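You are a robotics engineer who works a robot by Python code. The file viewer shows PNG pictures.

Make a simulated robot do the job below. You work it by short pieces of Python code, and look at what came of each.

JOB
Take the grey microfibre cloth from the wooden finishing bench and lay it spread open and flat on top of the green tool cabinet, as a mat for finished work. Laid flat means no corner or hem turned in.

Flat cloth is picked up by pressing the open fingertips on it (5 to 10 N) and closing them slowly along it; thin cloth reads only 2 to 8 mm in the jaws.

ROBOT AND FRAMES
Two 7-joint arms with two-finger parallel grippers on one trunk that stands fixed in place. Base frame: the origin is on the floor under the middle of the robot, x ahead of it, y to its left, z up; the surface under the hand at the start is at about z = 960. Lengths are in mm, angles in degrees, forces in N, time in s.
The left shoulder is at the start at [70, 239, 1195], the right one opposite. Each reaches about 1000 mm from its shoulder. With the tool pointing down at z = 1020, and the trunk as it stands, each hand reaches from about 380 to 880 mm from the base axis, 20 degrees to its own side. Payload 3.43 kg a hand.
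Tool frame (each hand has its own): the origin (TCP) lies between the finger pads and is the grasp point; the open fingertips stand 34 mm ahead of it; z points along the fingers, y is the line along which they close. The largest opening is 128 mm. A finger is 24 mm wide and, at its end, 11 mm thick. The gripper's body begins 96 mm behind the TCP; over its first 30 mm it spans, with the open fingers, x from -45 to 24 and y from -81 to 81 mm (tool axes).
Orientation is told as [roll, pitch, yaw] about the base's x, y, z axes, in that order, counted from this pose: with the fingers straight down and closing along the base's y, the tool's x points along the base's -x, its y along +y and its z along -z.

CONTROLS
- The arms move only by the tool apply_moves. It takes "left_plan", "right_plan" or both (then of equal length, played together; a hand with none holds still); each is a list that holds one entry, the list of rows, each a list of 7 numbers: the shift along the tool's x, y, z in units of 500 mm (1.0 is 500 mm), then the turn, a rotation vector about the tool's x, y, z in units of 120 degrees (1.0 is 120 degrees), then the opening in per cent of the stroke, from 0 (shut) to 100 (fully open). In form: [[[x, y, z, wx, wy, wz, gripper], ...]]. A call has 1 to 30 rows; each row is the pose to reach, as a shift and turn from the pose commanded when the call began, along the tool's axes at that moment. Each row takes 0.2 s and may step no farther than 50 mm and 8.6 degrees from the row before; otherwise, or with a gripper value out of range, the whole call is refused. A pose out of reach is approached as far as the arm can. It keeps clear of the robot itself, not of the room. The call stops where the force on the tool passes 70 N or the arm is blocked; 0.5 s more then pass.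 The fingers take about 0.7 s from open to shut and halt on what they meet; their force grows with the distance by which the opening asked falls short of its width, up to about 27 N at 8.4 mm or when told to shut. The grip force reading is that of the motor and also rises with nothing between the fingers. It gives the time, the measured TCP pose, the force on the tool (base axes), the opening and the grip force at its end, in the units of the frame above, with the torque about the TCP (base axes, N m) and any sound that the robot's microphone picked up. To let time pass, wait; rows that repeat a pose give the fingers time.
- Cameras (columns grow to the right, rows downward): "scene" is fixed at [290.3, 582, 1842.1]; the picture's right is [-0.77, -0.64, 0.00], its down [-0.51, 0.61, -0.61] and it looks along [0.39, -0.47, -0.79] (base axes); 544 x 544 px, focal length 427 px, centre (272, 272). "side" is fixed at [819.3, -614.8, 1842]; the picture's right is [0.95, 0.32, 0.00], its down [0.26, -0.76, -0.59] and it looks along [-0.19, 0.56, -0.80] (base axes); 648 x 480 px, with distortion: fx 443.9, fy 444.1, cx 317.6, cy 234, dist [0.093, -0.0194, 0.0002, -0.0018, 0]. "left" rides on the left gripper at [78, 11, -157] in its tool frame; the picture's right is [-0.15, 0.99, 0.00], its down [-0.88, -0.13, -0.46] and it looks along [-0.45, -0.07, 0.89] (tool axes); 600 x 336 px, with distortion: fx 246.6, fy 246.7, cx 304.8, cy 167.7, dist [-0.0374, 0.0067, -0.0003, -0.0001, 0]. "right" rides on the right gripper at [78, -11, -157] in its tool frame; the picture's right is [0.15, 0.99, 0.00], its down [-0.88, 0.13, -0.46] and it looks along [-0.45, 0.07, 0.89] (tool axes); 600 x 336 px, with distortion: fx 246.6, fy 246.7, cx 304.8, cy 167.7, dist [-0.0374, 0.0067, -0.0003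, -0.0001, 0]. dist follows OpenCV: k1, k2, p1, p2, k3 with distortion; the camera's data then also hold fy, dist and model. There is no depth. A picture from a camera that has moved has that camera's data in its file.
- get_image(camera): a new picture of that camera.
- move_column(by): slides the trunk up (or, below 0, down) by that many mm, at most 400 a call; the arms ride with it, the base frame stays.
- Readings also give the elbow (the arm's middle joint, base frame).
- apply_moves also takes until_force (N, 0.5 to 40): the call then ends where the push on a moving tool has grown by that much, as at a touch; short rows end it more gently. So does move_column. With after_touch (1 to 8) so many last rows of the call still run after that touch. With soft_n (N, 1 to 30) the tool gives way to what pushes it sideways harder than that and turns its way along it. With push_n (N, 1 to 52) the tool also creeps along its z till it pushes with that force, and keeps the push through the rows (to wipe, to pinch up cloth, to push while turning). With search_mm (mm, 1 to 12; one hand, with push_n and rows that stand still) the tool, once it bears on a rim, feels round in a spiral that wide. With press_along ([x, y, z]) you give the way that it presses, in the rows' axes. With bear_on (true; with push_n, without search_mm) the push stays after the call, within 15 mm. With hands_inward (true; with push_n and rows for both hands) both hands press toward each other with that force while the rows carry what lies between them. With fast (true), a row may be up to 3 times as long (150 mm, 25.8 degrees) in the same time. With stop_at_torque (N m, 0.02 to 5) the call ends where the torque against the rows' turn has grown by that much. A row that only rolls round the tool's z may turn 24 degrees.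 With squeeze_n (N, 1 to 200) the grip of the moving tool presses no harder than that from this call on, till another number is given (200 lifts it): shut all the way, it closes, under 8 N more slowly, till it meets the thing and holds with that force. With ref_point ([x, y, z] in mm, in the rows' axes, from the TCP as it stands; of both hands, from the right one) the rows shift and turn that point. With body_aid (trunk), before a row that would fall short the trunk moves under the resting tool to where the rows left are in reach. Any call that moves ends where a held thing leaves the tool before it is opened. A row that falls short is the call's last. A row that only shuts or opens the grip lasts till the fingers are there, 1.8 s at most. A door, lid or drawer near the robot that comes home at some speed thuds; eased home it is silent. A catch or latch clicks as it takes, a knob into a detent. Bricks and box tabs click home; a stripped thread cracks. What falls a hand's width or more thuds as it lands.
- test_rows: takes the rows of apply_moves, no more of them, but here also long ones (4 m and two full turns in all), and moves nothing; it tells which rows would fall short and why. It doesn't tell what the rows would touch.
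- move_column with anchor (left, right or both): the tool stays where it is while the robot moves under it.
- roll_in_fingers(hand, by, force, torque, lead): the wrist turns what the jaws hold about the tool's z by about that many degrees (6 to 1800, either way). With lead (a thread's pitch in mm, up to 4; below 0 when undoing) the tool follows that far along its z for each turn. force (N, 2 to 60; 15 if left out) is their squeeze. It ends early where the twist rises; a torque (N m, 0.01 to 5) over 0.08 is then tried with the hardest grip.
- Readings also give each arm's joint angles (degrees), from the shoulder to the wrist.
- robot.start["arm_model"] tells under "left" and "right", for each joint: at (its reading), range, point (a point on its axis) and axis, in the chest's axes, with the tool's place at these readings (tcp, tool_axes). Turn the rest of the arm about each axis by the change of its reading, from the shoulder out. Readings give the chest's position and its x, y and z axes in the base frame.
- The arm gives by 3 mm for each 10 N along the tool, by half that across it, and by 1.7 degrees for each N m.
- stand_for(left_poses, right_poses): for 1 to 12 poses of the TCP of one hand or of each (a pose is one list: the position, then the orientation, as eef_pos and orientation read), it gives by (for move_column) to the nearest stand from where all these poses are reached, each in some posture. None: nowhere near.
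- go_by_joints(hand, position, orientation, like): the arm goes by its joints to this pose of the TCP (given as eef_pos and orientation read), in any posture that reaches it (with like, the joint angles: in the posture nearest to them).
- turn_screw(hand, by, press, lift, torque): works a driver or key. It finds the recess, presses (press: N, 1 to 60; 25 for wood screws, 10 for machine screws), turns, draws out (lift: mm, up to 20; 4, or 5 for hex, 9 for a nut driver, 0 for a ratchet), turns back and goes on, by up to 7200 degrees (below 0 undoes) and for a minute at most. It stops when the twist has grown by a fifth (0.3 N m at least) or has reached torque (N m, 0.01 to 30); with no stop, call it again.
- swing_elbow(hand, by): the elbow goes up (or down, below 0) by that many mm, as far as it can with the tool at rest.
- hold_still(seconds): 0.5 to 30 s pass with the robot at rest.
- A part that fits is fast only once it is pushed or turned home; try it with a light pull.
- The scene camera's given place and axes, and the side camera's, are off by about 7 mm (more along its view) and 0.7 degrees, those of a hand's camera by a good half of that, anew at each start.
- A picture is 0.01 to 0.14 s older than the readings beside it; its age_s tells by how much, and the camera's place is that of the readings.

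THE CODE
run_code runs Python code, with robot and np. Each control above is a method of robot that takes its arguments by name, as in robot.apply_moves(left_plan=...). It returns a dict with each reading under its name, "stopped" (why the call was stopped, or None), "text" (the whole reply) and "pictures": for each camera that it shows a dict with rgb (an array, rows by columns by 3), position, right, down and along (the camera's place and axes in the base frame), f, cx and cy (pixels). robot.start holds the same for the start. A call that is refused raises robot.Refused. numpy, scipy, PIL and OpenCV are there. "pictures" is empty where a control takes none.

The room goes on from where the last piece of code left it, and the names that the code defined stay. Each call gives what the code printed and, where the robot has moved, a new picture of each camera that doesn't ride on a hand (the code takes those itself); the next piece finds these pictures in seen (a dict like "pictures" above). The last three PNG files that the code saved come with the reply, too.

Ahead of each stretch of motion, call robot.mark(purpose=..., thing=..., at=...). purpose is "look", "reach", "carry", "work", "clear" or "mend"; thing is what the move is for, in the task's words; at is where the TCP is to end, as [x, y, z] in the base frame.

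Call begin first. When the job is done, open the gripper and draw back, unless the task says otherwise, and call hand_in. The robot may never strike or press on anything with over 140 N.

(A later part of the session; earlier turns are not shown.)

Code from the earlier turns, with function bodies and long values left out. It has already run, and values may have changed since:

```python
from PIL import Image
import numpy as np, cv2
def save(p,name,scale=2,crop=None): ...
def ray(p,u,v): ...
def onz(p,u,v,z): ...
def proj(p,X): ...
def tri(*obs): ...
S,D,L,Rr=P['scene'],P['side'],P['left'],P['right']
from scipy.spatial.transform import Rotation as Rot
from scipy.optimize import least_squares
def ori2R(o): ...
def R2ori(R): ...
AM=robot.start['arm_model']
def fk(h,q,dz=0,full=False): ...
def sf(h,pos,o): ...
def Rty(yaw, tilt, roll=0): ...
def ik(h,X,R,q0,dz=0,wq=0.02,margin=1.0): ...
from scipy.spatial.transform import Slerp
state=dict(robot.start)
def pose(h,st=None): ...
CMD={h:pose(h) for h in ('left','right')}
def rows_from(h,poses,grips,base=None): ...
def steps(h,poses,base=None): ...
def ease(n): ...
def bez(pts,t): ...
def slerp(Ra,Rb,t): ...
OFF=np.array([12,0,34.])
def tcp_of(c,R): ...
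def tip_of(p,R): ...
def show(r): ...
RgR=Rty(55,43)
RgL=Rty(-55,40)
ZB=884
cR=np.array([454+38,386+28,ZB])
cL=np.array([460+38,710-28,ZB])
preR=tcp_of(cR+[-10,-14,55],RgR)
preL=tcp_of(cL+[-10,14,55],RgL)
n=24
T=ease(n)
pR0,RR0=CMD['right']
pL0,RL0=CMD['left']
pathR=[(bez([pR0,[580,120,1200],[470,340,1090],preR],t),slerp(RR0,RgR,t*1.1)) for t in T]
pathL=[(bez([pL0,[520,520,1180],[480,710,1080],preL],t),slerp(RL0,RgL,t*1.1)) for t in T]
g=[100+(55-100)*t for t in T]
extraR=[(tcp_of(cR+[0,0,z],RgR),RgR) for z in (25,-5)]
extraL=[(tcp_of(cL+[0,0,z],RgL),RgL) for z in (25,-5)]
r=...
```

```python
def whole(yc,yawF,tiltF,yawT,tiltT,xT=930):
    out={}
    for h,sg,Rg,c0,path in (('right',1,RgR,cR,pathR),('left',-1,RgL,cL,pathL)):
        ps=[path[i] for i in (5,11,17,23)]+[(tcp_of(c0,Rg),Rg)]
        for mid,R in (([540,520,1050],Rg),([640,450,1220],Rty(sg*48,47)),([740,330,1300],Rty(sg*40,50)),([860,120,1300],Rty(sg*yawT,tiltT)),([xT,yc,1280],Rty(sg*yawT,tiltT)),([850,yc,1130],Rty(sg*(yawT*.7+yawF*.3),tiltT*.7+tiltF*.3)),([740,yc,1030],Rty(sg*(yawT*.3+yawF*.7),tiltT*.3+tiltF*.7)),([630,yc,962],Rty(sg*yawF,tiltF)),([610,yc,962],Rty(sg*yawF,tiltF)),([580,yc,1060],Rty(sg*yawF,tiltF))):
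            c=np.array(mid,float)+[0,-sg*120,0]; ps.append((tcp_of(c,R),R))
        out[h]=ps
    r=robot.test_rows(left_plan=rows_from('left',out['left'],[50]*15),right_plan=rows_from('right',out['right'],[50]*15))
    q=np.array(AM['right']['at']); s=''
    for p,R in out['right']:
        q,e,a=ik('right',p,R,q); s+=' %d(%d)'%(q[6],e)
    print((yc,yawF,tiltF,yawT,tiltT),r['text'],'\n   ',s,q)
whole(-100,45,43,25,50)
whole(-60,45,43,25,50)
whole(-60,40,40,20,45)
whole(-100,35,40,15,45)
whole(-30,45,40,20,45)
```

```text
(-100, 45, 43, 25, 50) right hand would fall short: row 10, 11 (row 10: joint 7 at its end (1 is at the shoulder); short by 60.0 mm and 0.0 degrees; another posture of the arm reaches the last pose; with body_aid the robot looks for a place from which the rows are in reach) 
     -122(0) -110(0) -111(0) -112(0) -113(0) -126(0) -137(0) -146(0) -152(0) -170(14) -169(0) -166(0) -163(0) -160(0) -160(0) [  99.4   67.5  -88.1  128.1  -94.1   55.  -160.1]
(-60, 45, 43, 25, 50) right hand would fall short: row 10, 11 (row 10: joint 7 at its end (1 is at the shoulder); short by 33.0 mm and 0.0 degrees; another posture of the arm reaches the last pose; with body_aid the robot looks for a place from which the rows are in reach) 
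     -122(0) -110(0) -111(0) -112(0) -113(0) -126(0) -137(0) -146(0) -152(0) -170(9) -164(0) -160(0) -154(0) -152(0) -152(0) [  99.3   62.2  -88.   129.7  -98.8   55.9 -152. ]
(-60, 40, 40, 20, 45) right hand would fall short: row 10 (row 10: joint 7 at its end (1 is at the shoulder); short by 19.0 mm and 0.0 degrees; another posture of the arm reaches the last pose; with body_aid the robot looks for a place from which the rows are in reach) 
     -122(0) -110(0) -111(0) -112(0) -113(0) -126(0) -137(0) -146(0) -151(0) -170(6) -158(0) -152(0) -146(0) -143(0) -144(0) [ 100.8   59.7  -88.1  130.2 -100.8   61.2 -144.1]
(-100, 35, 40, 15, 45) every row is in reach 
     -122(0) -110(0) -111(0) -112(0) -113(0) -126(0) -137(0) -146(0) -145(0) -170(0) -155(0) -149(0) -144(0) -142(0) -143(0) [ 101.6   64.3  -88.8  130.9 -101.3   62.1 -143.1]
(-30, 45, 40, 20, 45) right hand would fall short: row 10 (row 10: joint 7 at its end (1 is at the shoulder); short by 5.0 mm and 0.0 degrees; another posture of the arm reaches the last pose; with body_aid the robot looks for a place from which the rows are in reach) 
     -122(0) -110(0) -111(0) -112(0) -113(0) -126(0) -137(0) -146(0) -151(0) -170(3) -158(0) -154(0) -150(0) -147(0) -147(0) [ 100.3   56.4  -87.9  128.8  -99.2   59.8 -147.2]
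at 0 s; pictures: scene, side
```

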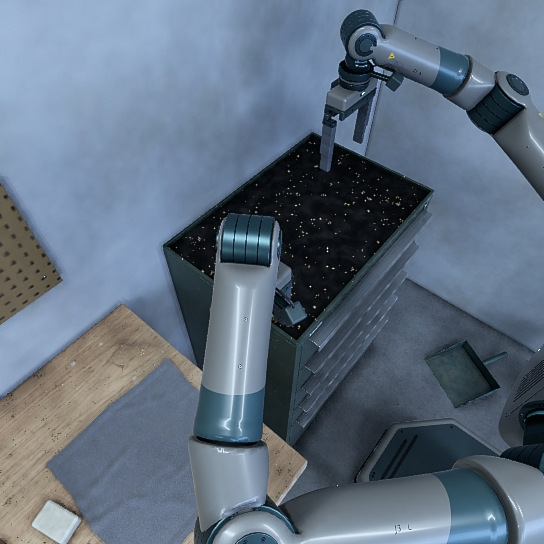

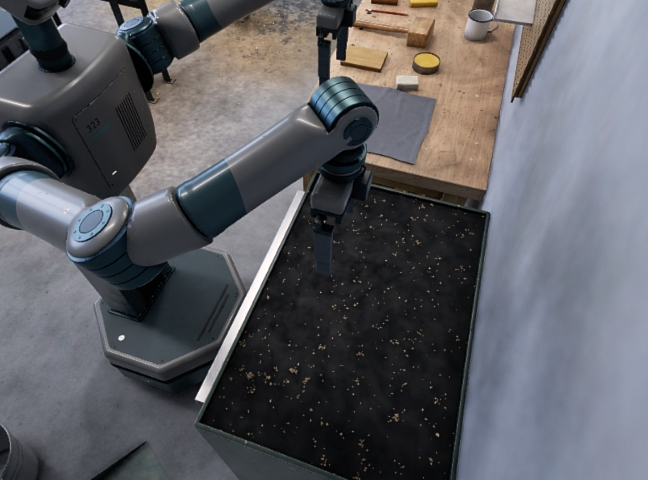

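```python
def go(L=None,R=None,gL=None,gR=None,**kw):
    global state
    a={}
    if L is not None: a['left_plan']=rows_from('left',L,gL if np.iterable(gL) else [gL]*len(L))
    if R is not None: a['right_plan']=rows_from('right',R,gR if np.iterable(gR) else [gR]*len(R))
    r=robot.apply_moves(**a,**kw); state=r
    for h,p in (('left',L),('right',R)):
        if p is not None:
            CMD[h]=p[-1] if (r['stopped'] is None and 'push_n' not in kw) else pose(h,r)
    return r
def pics(*cams):
    return [robot.get_image(camera=c)['pictures'][c] for c in cams]
robot.mark(purpose='reach',thing='grey microfibre cloth',at=[float(x) for x in tcp_of(cR,RgR)])
r=go(pathL,pathR,g,g); show(r)
L1,R1=pics('left','right')
save(L1,'left.png');save(R1,'right.png')
```

```text
stopped None
time 6.4
left_eef_pos [479.9, 704.2, 974.0]
left_orientation [0.2, -40.0, -55.0]
left_ft_force [-0.3, -0.4, -0.2]
left_grip_width 71.0
left_grip_force 0.0
left_joint angles [88.1, 91.7, -94.2, 69.8, 132.0, -77.0, -83.9]
right_eef_pos [472.5, 386.9, 971.9]
right_orientation [0.1, -42.7, 54.6]
right_ft_force [-0.1, 0.5, -0.7]
right_grip_width 71.0
right_grip_force 0.1
right_joint angles [96.8, -19.8, -103.0, 92.2, -127.1, 55.5, -105.0]
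chest position [3.2, 5.3, 1194.6]
at 6 s; pictures: scene, side, left.png, right.png
```

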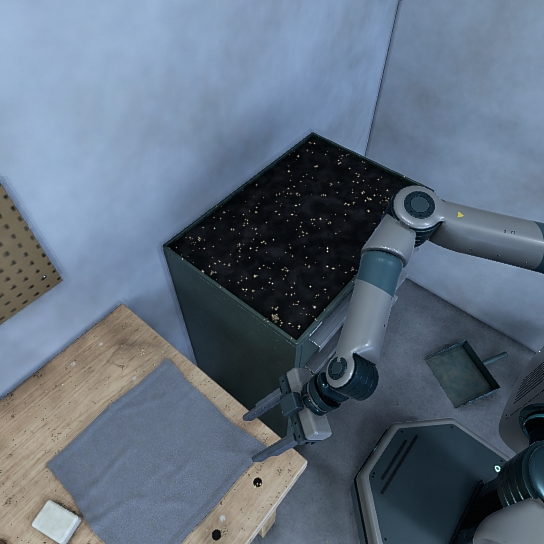

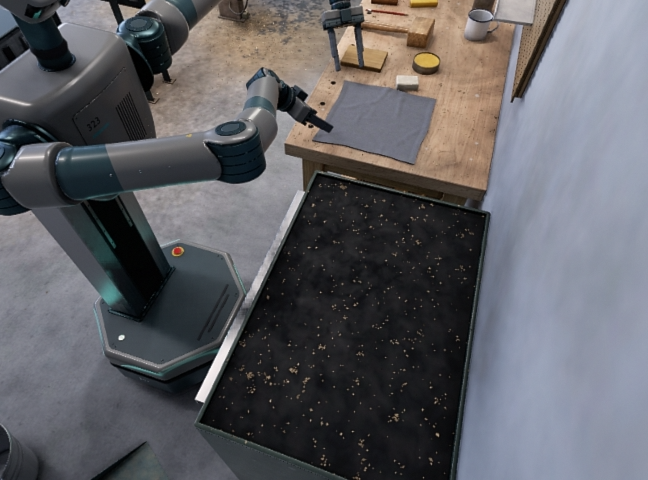

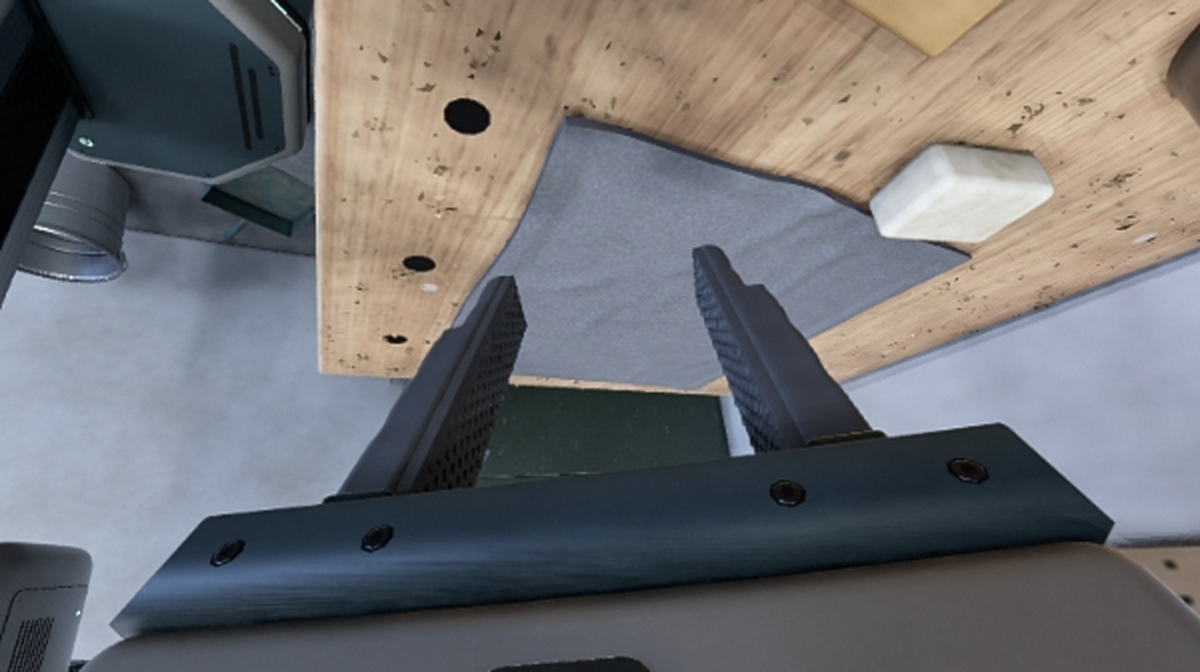

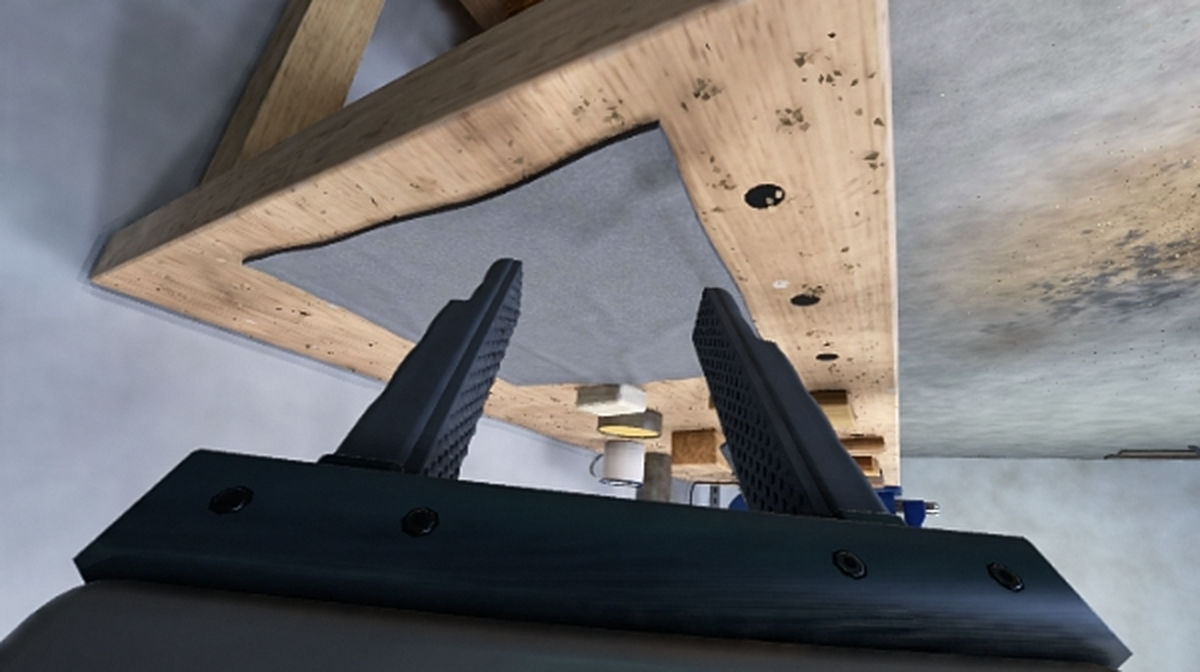

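```python
S1,D1=seen['scene'],seen['side']
save(L1,'left.png',6,(230,40,450,170));save(R1,'right.png',5,(110,45,390,190))
print('NR', tri((R1,660/2,125/2),(L,300+120/4,137/4)))
print('NL', tri((L1,566/2,119/2),(L,300+897/4,36/4)))
print('hole1',tri((R1,764/2,196/2),(L1,396/2,339/2),(L,300+266/4,37/4)), tri((S1,258,483),(D1,322,104)))
print('hole2',tri((R1,805/2,300/2),(L1,419/2,263/2)))
print('white',tri((R1,781/2,284/2),(L1,428/2,287/2),(L,300+490/4,30/4)))
print('hole3',tri((R1,827/2,356/2),(L1,467/2,116/2)))
for nm,p,st,h in (('R',R1,state,'right'),('L',L1,state,'left')):
    pp,RR=pose(h)
    for sy in (-1,1):
        print(nm,sy,proj(p,[pp+RR@[12,sy*35.5,34],pp+RR@[-12,sy*35.5,34],pp+RR@[12,sy*46.5,34]])*2)
save(D1,'side.png',6,(270,40,470,190))
```

```text
NR (array([455.8, 383.9, 889.8]), [2.4, 2.4])
NL (array([461.8, 711.3, 884.9]), [2.3, 2.3])
hole1 (array([430.2, 451.5, 879.5]), [4.1, 2.6, 5.3]) (array([441.1, 474. , 961. ]), [22.1, 22.1])
hole2 (array([431.9, 576.2, 881. ]), [2.5, 2.5])
white (array([439.8, 544.1, 880.4]), [5.1, 2.4, 4.8])
hole3 (array([431.3, 694.8, 882.4]), [2.9, 2.9])
R -1 [[527.9 251.7]
 [523.8 306.4]
 [500.2 247.8]]
R 1 [[702.5 276.3]
 [689.6 328.5]
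 [728.7 280. ]]
L -1 [[523.7 280.5]
 [536.1 331.8]
 [497.8 284.3]]
L 1 [[695.6 256.1]
 [699.6 309.8]
 [722.9 252.3]]
at 6 s; pictures: left.png, right.png, side.png
```

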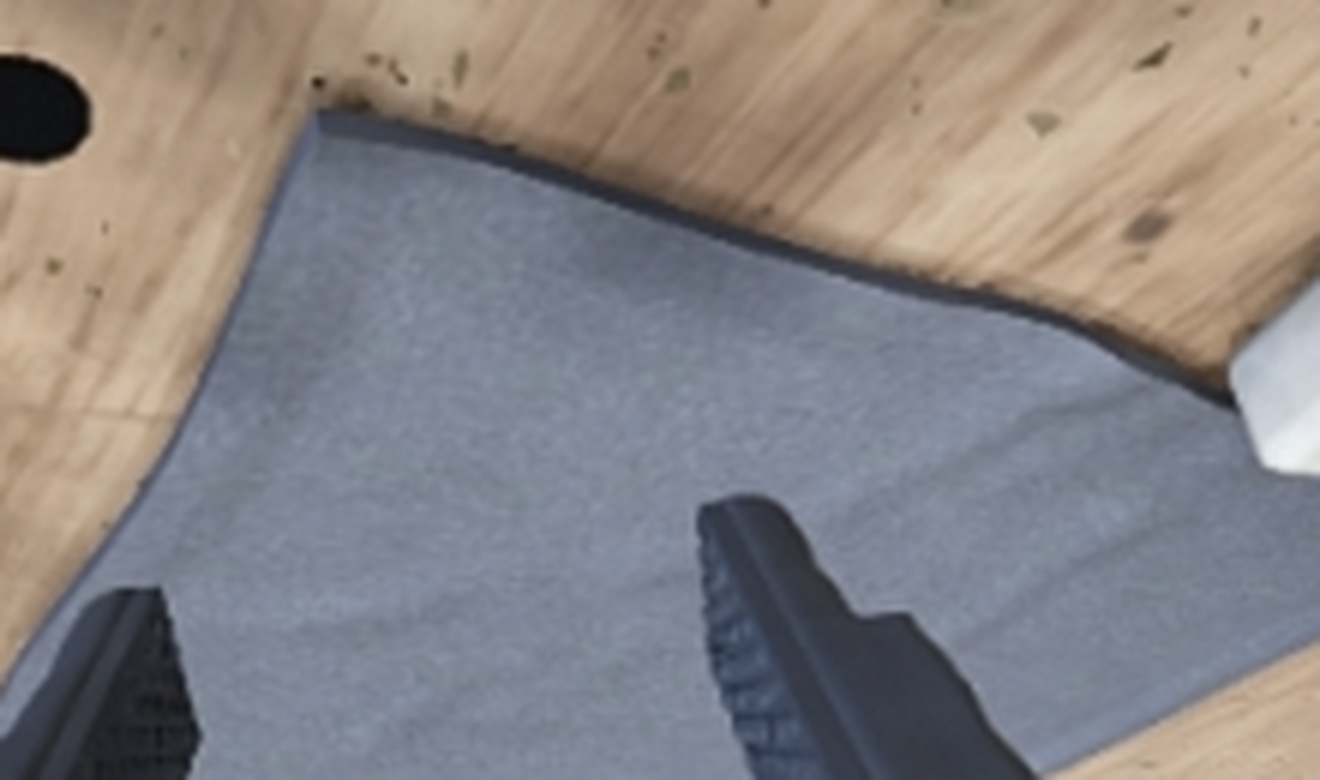

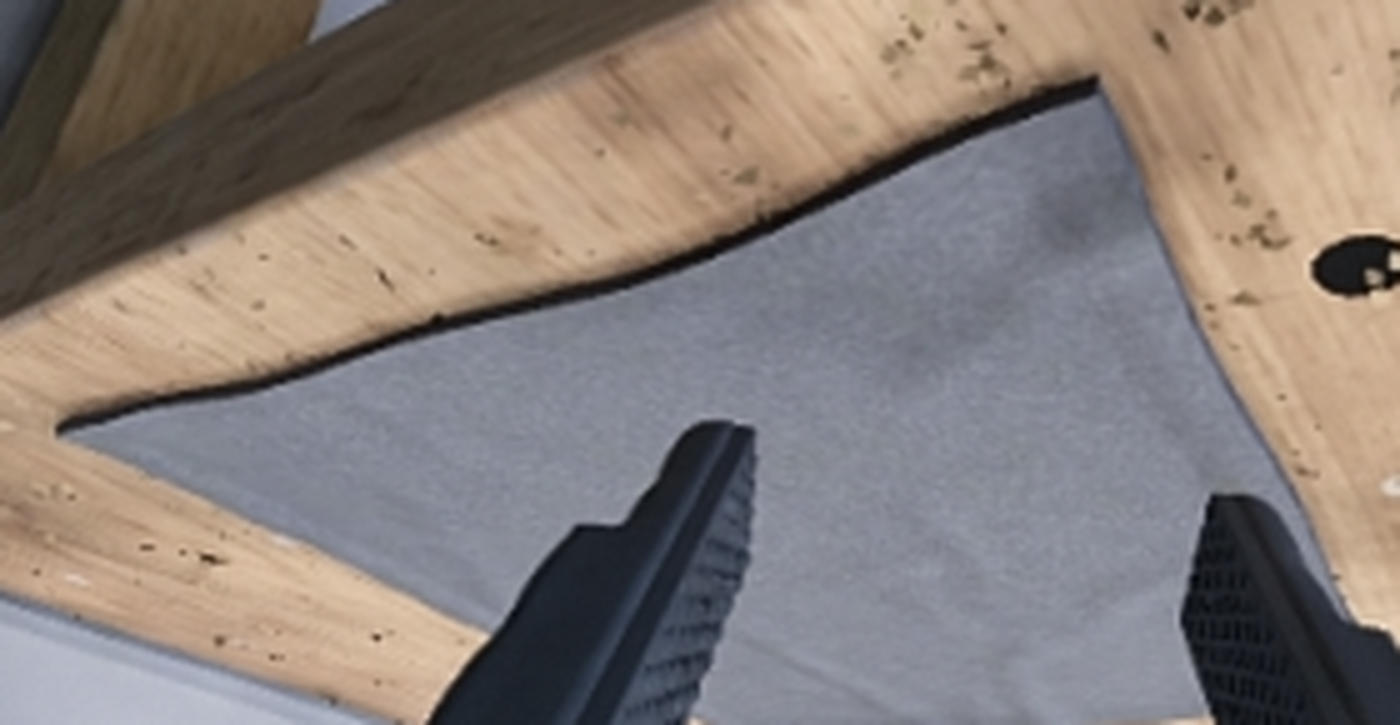

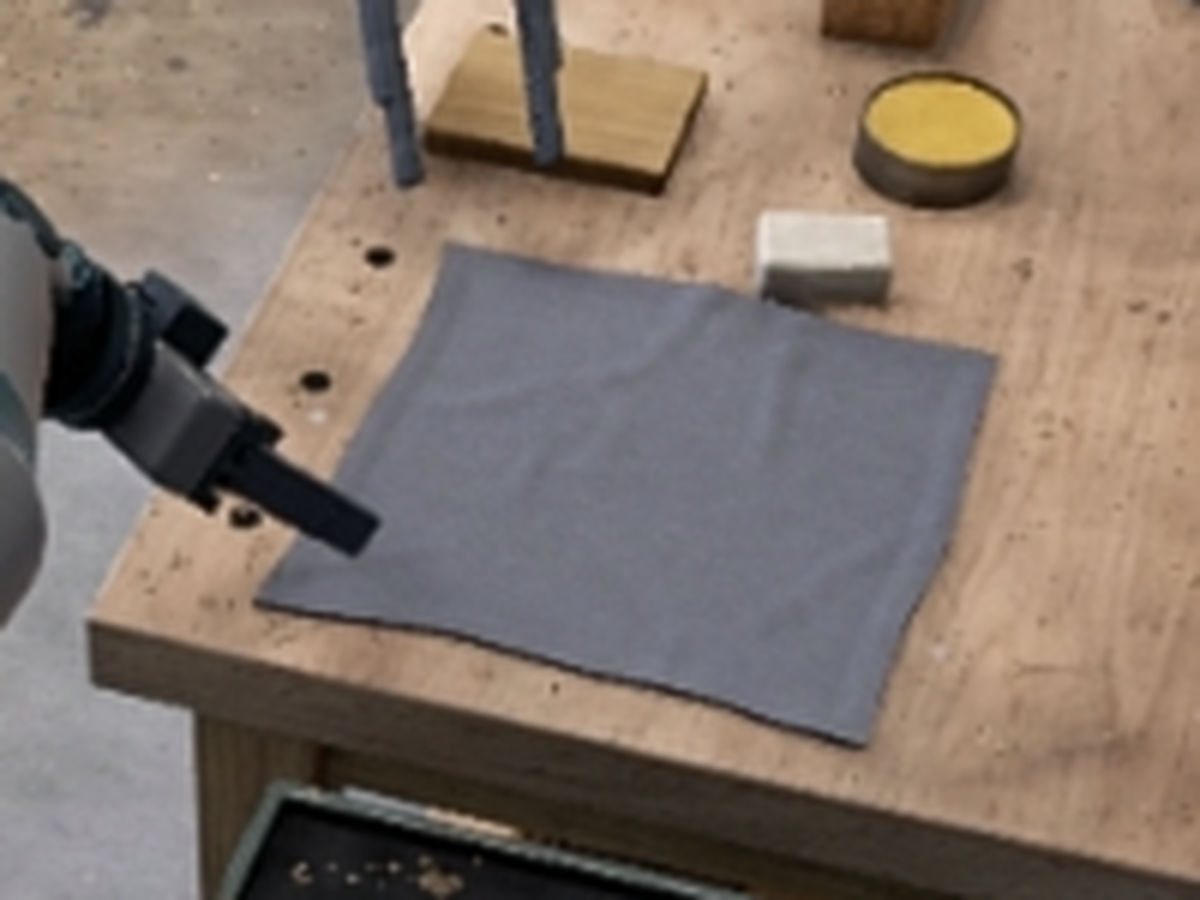

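```python
SH={'right':np.array([-0.85,4.7]),'left':np.array([-3.3,-3.7])}
def fix(p,h):
    q=dict(p); q['cx']=p['cx']+SH[h][0]; q['cy']=p['cy']+SH[h][1]; return q
R1c,L1c,L0c=fix(R1,'right'),fix(L1,'left'),fix(L,'left')
print('hole1',tri((R1c,764/2,196/2),(L1c,396/2,339/2),(L0c,300+266/4,37/4)))
print('hole2',tri((R1c,805/2,300/2),(L1c,419/2,263/2)))
print('hole3',tri((R1c,827/2,356/2),(L1c,467/2,116/2)))
for z in (884,):
    print('right: corner, side hem, near hem')
    for u,v in ((1098,92),(1000,128),(900,172),(800,222),(700,262),(600,298),(400,340),(62,436),(1130,152),(1155,225),(1195,320),(1250,420)):
        print(onz(R1c,110+u/5,45+v/5,z))
    print('left')
    for u,v in ((320,132),(420,145),(520,170),(640,218),(760,258),(900,298),(1060,330),(285,205),(250,285),(215,365),(170,450),(100,550)):
        print(onz(L1c,230+u/6,40+v/6,z))
```

```text
hole1 (array([433.7, 452.1, 880.8]), [3.8, 4.1, 3.5])
hole2 (array([433.2, 567.6, 879.1]), [1.5, 1.5])
hole3 (array([432.2, 687.9, 876.9]), [0.6, 0.6])
right: corner, side hem, near hem
[458.5 384.4 884. ]
[476.6 385.2 884. ]
[497.9 387.6 884. ]
[522.9 391.7 884. ]
[549.5 393.7 884. ]
[578.6 394.9 884. ]
[637.2 388.6 884. ]
[784.1 382.3 884. ]
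[458.9 398.7 884. ]
[461.8 417.6 884. ]
[464.8 447.6 884. ]
[466.1 488.5 884. ]
left
[470. 706. 884.]
[484.  709.4 884. ]
[499.9 711.  884. ]
[522.5 709.9 884. ]
[546.4 710.2 884. ]
[576.1 712.  884. ]
[610.9 717.2 884. ]
[471.1 691.3 884. ]
[472.9 673.3 884. ]
[475.  652.7 884. ]
[476.2 626.7 884. ]
[474.7 588.8 884. ]
at 6 s; pictures: none, as the robot has not moved
```

```python
RgR=Rty(55,45)
cR=np.array([502,421,884.])
p0,Ra=CMD['right']; c0=tip_of(p0,Ra)
T=ease(6)
path=[]
for t in T:
    R=slerp(Ra,RgR,t); path.append((tcp_of(bez([c0,cR+[0,0,35],cR+[0,0,9]],t),R),R))
dn=[(tcp_of(cR+[0,0,z],RgR),RgR) for z in (6,3,0,-3,-6,-9,-12)]
tr=robot.test_rows(right_plan=rows_from('right',path+dn,[47]*13)); print(tr['text'])
if 'every row' in tr['text']:
    robot.mark(purpose='reach',thing='grey microfibre cloth',at=[float(x) for x in tcp_of(cR,RgR)])
    r=go(R=path,gR=47)
    r=go(R=dn,gR=47,until_force=3); show(r); print(tip_of(*pose('right')))
    R2,=pics('right'); save(R2,'right.png')
```

```text
every row is in reach
stopped stopped in row 6 (right hand): the force on the tool changed by as much as was asked; the commanded pose now lies on the row's line, as far along as the tool got
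time 9.8
left_eef_pos [480.3, 703.9, 973.8]
left_orientation [0.1, -40.0, -55.0]
left_ft_force [0.3, -0.3, -0.5]
left_grip_width 71.0
left_grip_force 0.0
left_joint angles [88.1, 91.7, -94.2, 69.8, 132.0, -77.0, -83.9]
right_eef_pos [493.1, 409.3, 916.3]
right_orientation [0.2, -45.1, 54.7]
right_ft_force [0.4, 0.3, 1.5]
right_grip_width 59.9
right_grip_force 0.0
right_joint angles [90.4, -22.2, -107.7, 84.8, -134.2, 50.7, -104.6]
chest position [3.1, 5.3, 1194.5]
[502.  422.1 883.8]
at 10 s; pictures: scene, side, right.png
```

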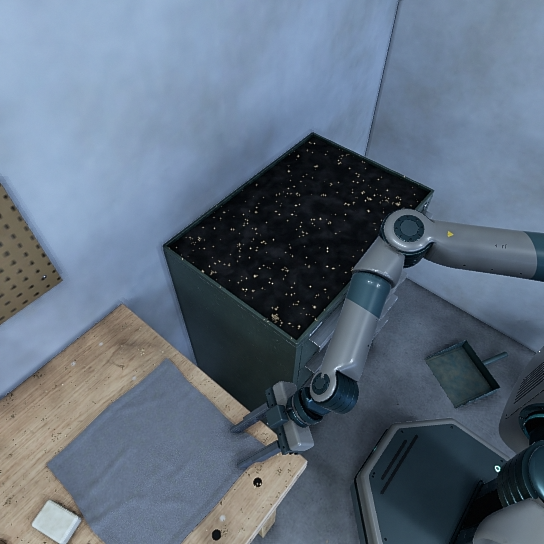

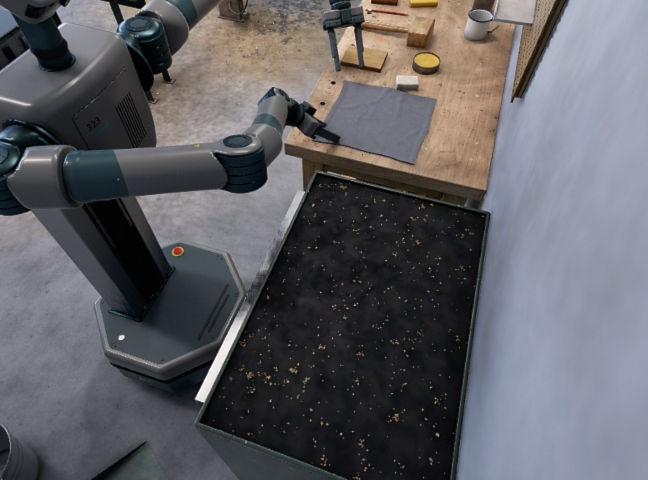

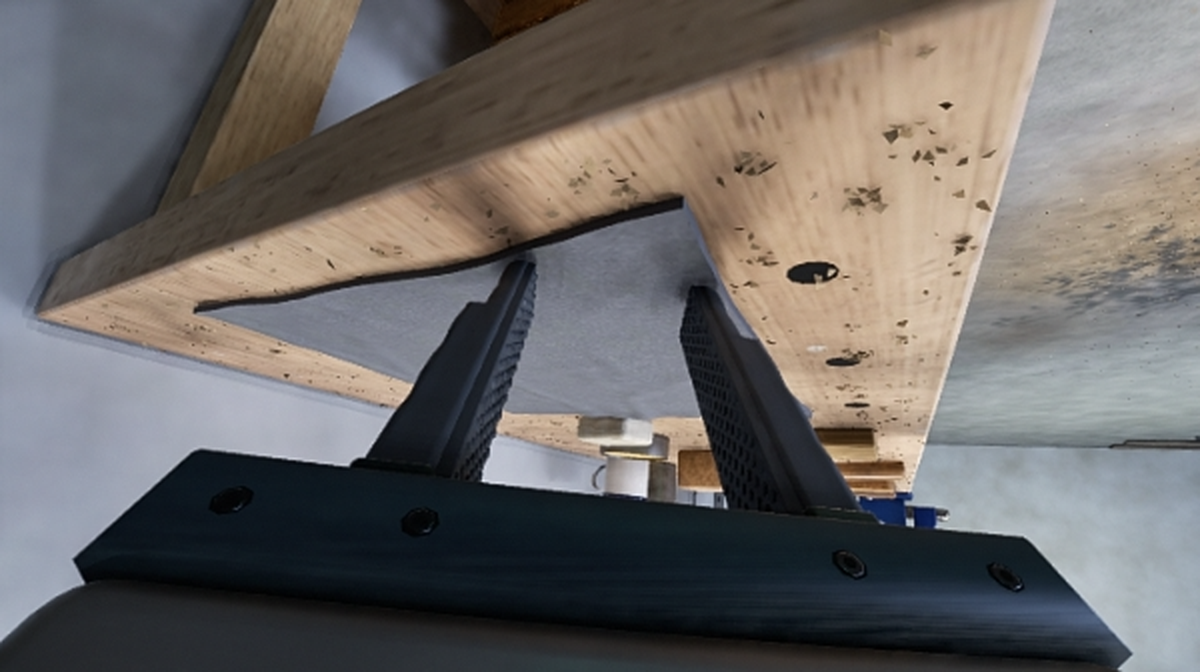

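```python
CMD['right']=pose('right')
pa=[float(x) for x in CMD['right'][1].T@np.array([0,0,-1.])]
gs=[47]*4+[42,37,32,27,22,17,12,7,3,0,0,0]
robot.mark(purpose='reach',thing='grey microfibre cloth',at=[float(x) for x in CMD['right'][0]])
r=go(R=[CMD['right']]*len(gs),gR=gs,push_n=7,press_along=pa); print(r['text']); print(tip_of(*pose('right')))
R3,L3=pics('right','left'); save(R3,'right.png',5,(190,60,420,230)); save(L3,'left.png')
```

```text
time: 18.1
left_eef_pos: [479.9, 703.8, 974.3]
left_orientation: [0.2, -40.0, -55.0]
left_ft_force: [0.2, 0.6, -0.5]
left_mean force: [-0.05, -0.05, -0.08]
left_moment: [-0.01, 0.0, 0.02]
left_grip_width: 71.0
left_grip_force: 0.0
left_joint angles: [88.1, 91.7, -94.2, 69.8, 132.0, -77.0, -83.9]
left_elbow: [92.8, 666.5, 1192.1]
right_eef_pos: [492.8, 406.1, 915.1]
right_orientation: [0.1, -45.6, 54.6]
right_ft_force: [0.5, 1.8, 7.6]
right_mean force: [0.26, 0.56, 6.7]
right_moment: [0.12, -0.09, 0.02]
right_grip_width: 7.3
right_grip_force: 11.6
right_joint angles: [90.0, -21.9, -107.9, 85.2, -135.4, 50.7, -103.9]
right_elbow: [458.0, -50.2, 1184.3]
right joints allow a turn about the tool's z of: [120.0, -70.0]
trunk travel left (down, up): [-675.0, 265.0]
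chest position: [2.7, 5.0, 1194.6]
chest axes: [[1.0, 0.0, -0.0025], [0.0, 1.0, -0.0034], [0.0025, 0.0034, 1.0]]
[502.  419.1 882.7]
at 18 s; pictures: scene, side, right.png, left.png
```

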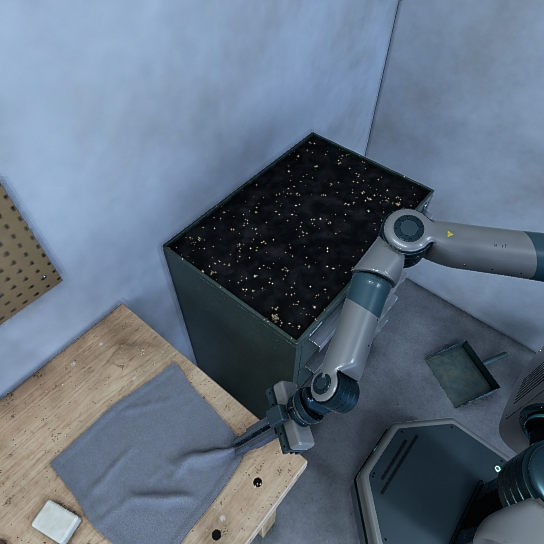

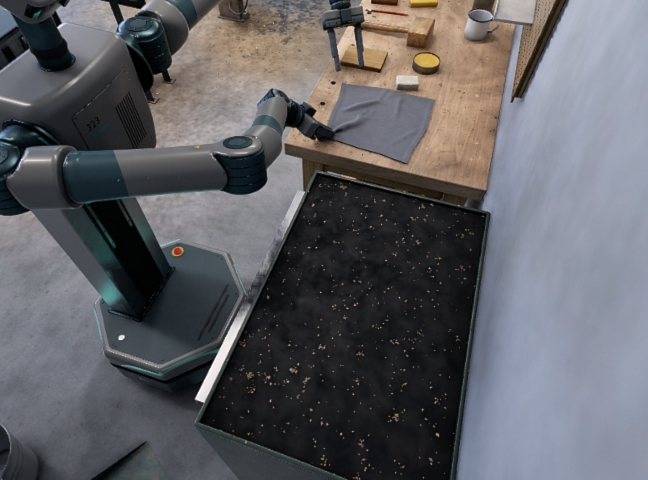

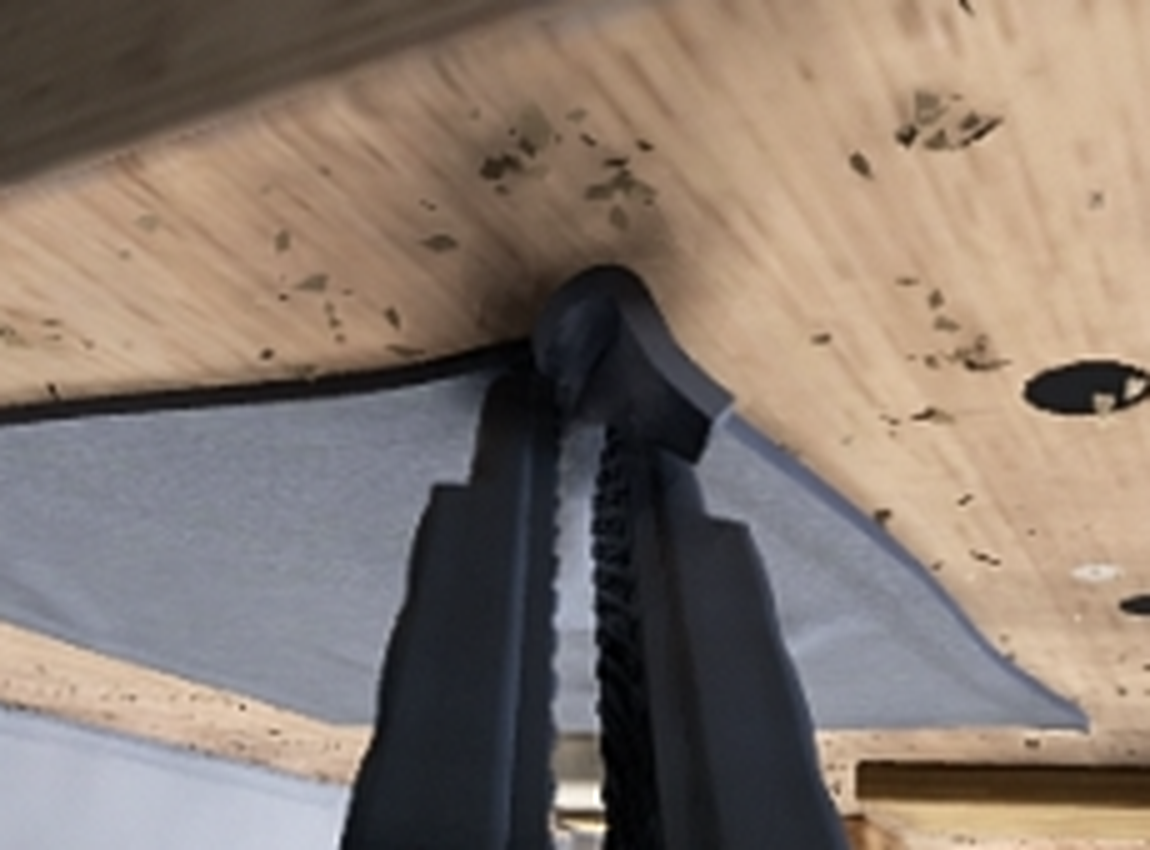

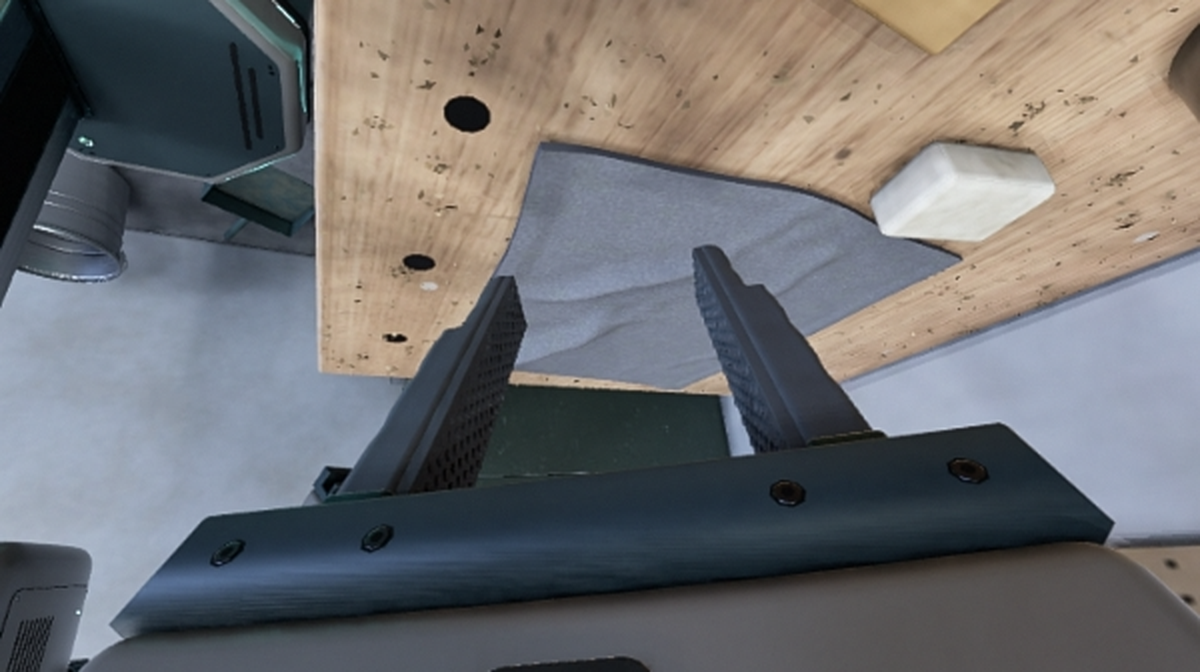

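```python
L3c=fix(L3,'left')
for u,v in ((540,149),(570,151),(600,155),(640,164),(680,173),(720,182),(536,170),(529,195),(522,220),(511,245),(498,270)):
    print(onz(L3c,u/2,v/2,884))
im=L3['rgb'].copy(); big=cv2.resize(im,None,fx=6,fy=6,interpolation=cv2.INTER_CUBIC)
for u,v in ((540,149),(570,151),(600,155),(640,164),(680,173),(720,182),(536,170),(529,195),(522,220),(511,245),(498,270)):
    cv2.circle(big,(u*3,v*3),4,(255,0,0),-1)
Image.fromarray(big[50*6:170*6,230*6:450*6]).save('left.png')
save(seen['scene'],'scene.png',4,(30,330,330,544))
```

```text
[465.3 687.6 884. ]
[478.1 691.6 884. ]
[491.9 694.5 884. ]
[512.4 696.6 884. ]
[534.4 698.9 884. ]
[558.1 701.4 884. ]
[468.6 674.4 884. ]
[472.1 656.2 884. ]
[476.  635.4 884. ]
[478.4 610.5 884. ]
[480. 581. 884.]
at 18 s; pictures: left.png, scene.png
```

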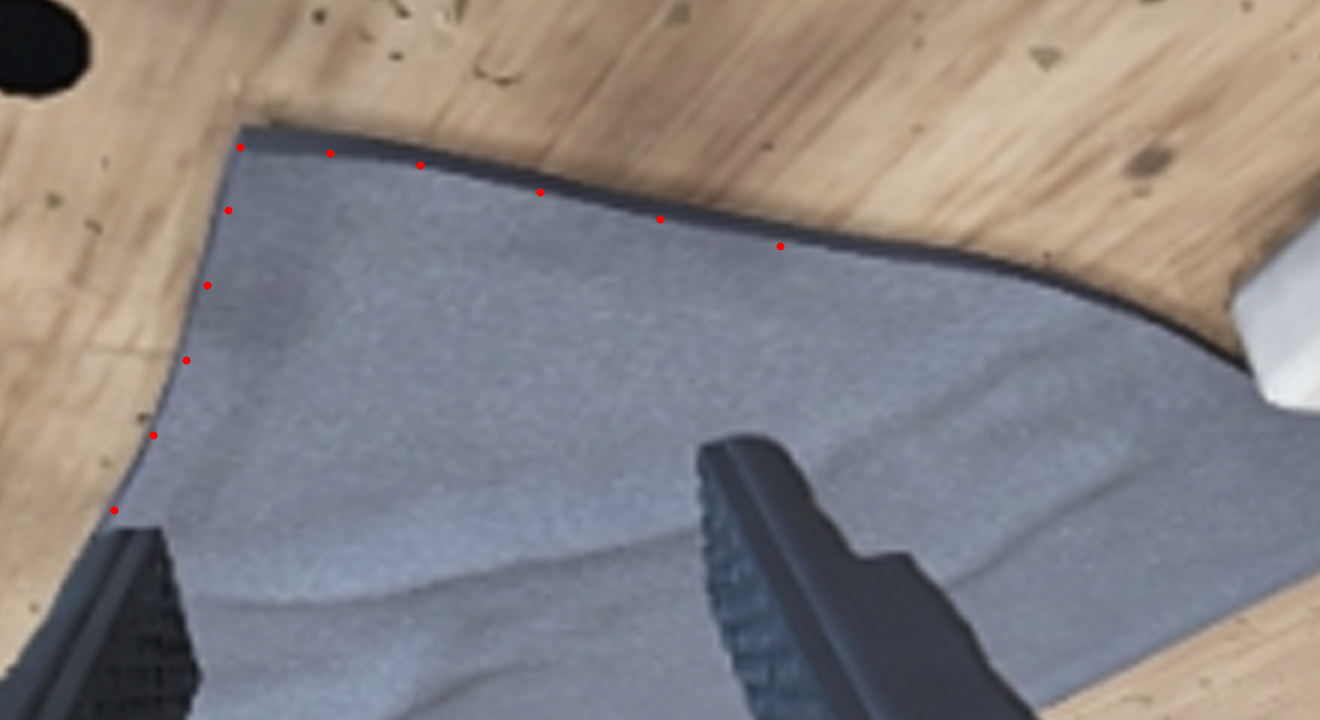

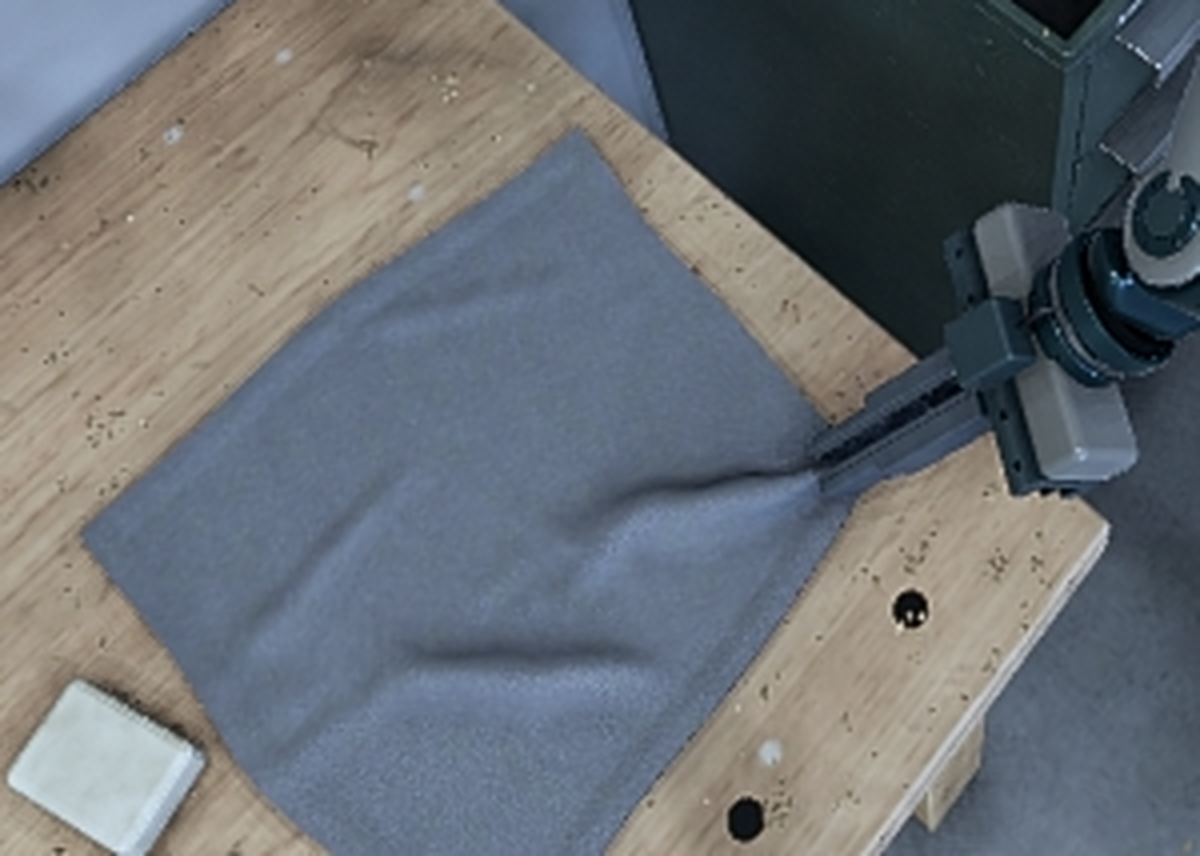

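```python
RgL=Rty(-48,43)
cL=np.array([507,667,884.])
p0,Ra=CMD['left']; c0=tip_of(p0,Ra)
path=[]
for t in ease(6):
    R=slerp(Ra,RgL,t); path.append((tcp_of(bez([c0,cL+[0,0,35],cL+[0,0,8]],t),R),R))
dn=[(tcp_of(cL+[0,0,z],RgL),RgL) for z in (5,2,-1,-4,-7,-10)]
tr=robot.test_rows(left_plan=rows_from('left',path+dn,[45]*12)); print(tr['text'])
if 'every row' in tr['text']:
    robot.mark(purpose='reach',thing='grey microfibre cloth',at=[float(x) for x in tcp_of(cL,RgL)])
    r=go(L=path,gL=45)
    r=go(L=dn,gL=45,until_force=3); show(r); print(tip_of(*pose('left')))
    L4,=pics('left'); save(L4,'left.png',5,(190,60,420,230))
```

```text
every row is in reach
stopped stopped in row 6 (left hand): the force on the tool changed by as much as was asked; the commanded pose now lies on the row's line, as far along as the tool got
time 21.7
left_eef_pos [494.8, 675.3, 916.4]
left_orientation [0.1, -43.0, -48.0]
left_ft_force [-0.1, -0.4, 1.9]
left_grip_width 57.9
left_grip_force 0.0
left_joint angles [81.7, 92.4, -99.0, 76.8, 139.3, -60.2, -83.0]
right_eef_pos [495.1, 407.2, 917.0]
right_orientation [0.1, -45.7, 54.5]
right_ft_force [-0.7, 0.4, 3.5]
right_grip_width 7.2
right_grip_force 11.6
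right_joint angles [90.1, -21.9, -107.9, 85.2, -135.4, 50.7, -103.9]
chest position [3.5, 3.5, 1193.9]
[504.5 664.6 883.4]
at 22 s; pictures: scene, side, left.png
```

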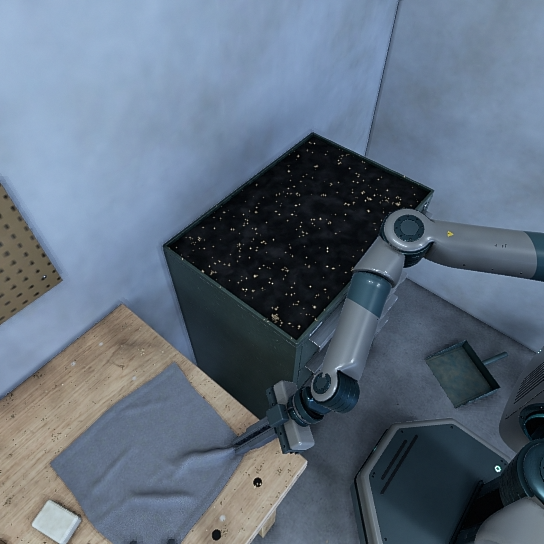

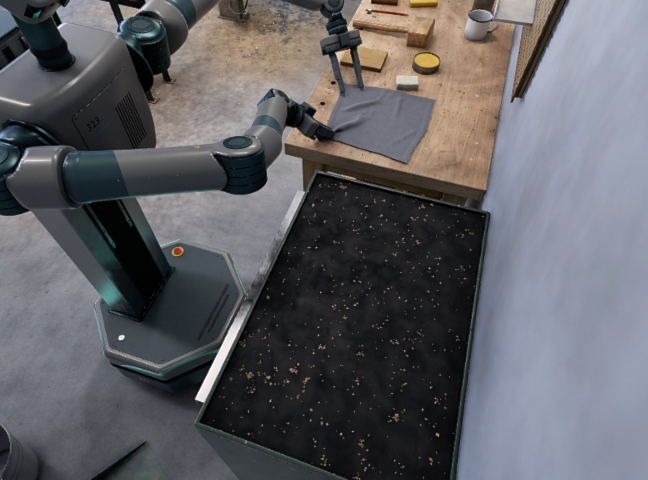

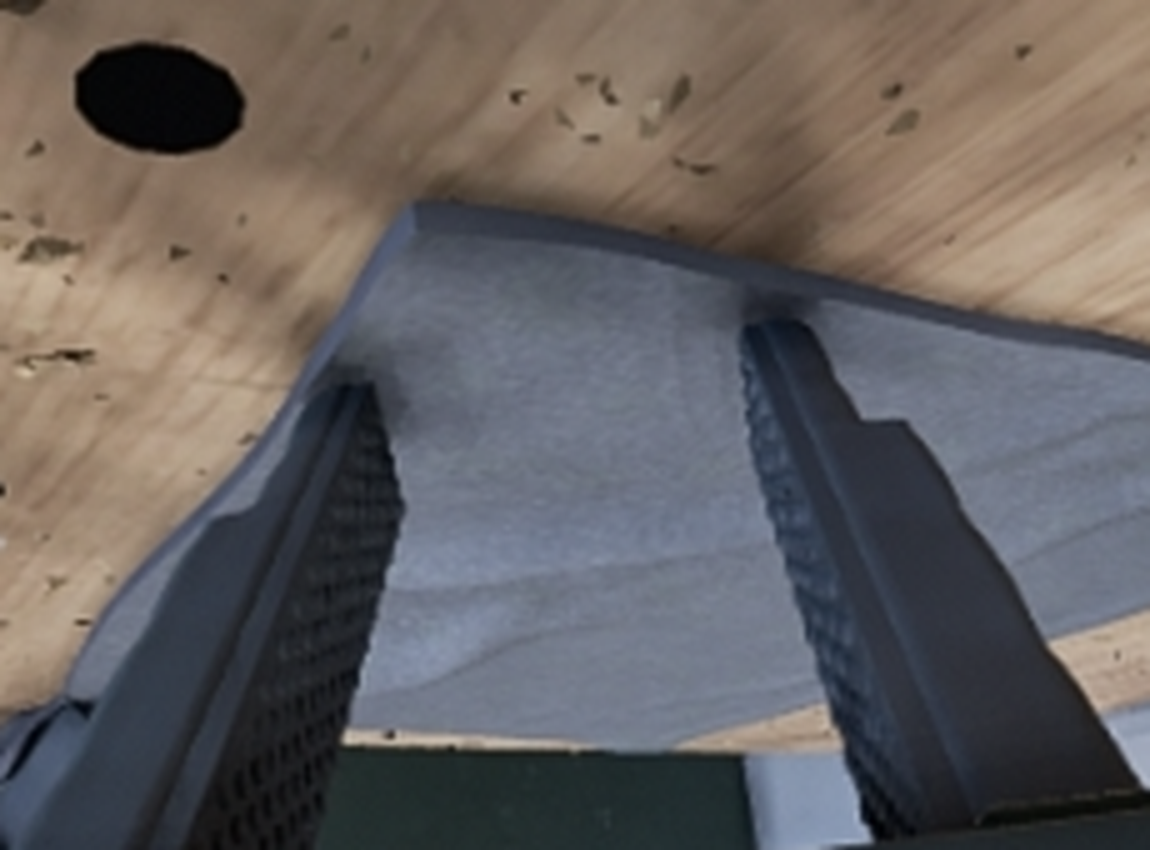

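```python
CMD['left']=pose('left'); p0,Ra=CMD['left']
pa=[float(x) for x in Ra.T@np.array([0,0,-1.])]
gs=[45]*3+[40,35,30,25,20,15,10,5,0,0]
path=[(p0+np.array([0,-17,0])*np.clip((45-g_)/40,0,1),Ra) for g_ in gs]
robot.mark(purpose='reach',thing='grey microfibre cloth',at=[float(x) for x in path[-1][0]])
r=go(L=path,gL=gs,push_n=7,press_along=pa); print(r['text']); print(tip_of(*pose('left')),tip_of(*pose('right')))
L5,R5=pics('left','right'); save(L5,'left.png',5,(190,60,420,230)); save(R5,'right.png',5,(190,60,420,230))
```

```text
time: 29.3
left_eef_pos: [495.6, 658.8, 915.4]
left_orientation: [0.6, -43.1, -48.3]
left_ft_force: [0.6, 0.8, 7.3]
left_mean force: [0.9, 1.91, 6.81]
left_moment: [-0.07, -0.09, 0.03]
left_grip_width: 6.4
left_grip_force: 4.1
left_joint angles: [80.8, 93.2, -98.3, 80.6, 138.2, -57.4, -81.0]
left_elbow: [78.5, 669.2, 1187.9]
right_eef_pos: [494.9, 407.3, 917.0]
right_orientation: [0.1, -45.7, 54.7]
right_ft_force: [-0.3, -0.1, 2.6]
right_mean force: [0.14, -0.1, 2.32]
right_moment: [0.06, -0.08, 0.01]
right_grip_width: 7.2
right_grip_force: 11.7
right_joint angles: [90.1, -22.0, -107.9, 85.1, -135.4, 50.7, -104.0]
right_elbow: [455.6, -51.5, 1184.9]
left joints allow a turn about the tool's z of: [90.0, -250.0]
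trunk travel left (down, up): [-675.0, 265.0]
chest position: [3.3, 3.2, 1194.0]
chest axes: [[1.0, 0.0, -0.0024], [0.0, 1.0, -0.003], [0.0024, 0.003, 1.0]]
[505.5 648.2 882.4] [504.1 420.4 884.7]
at 29 s; pictures: scene, side, left.png, right.png
```

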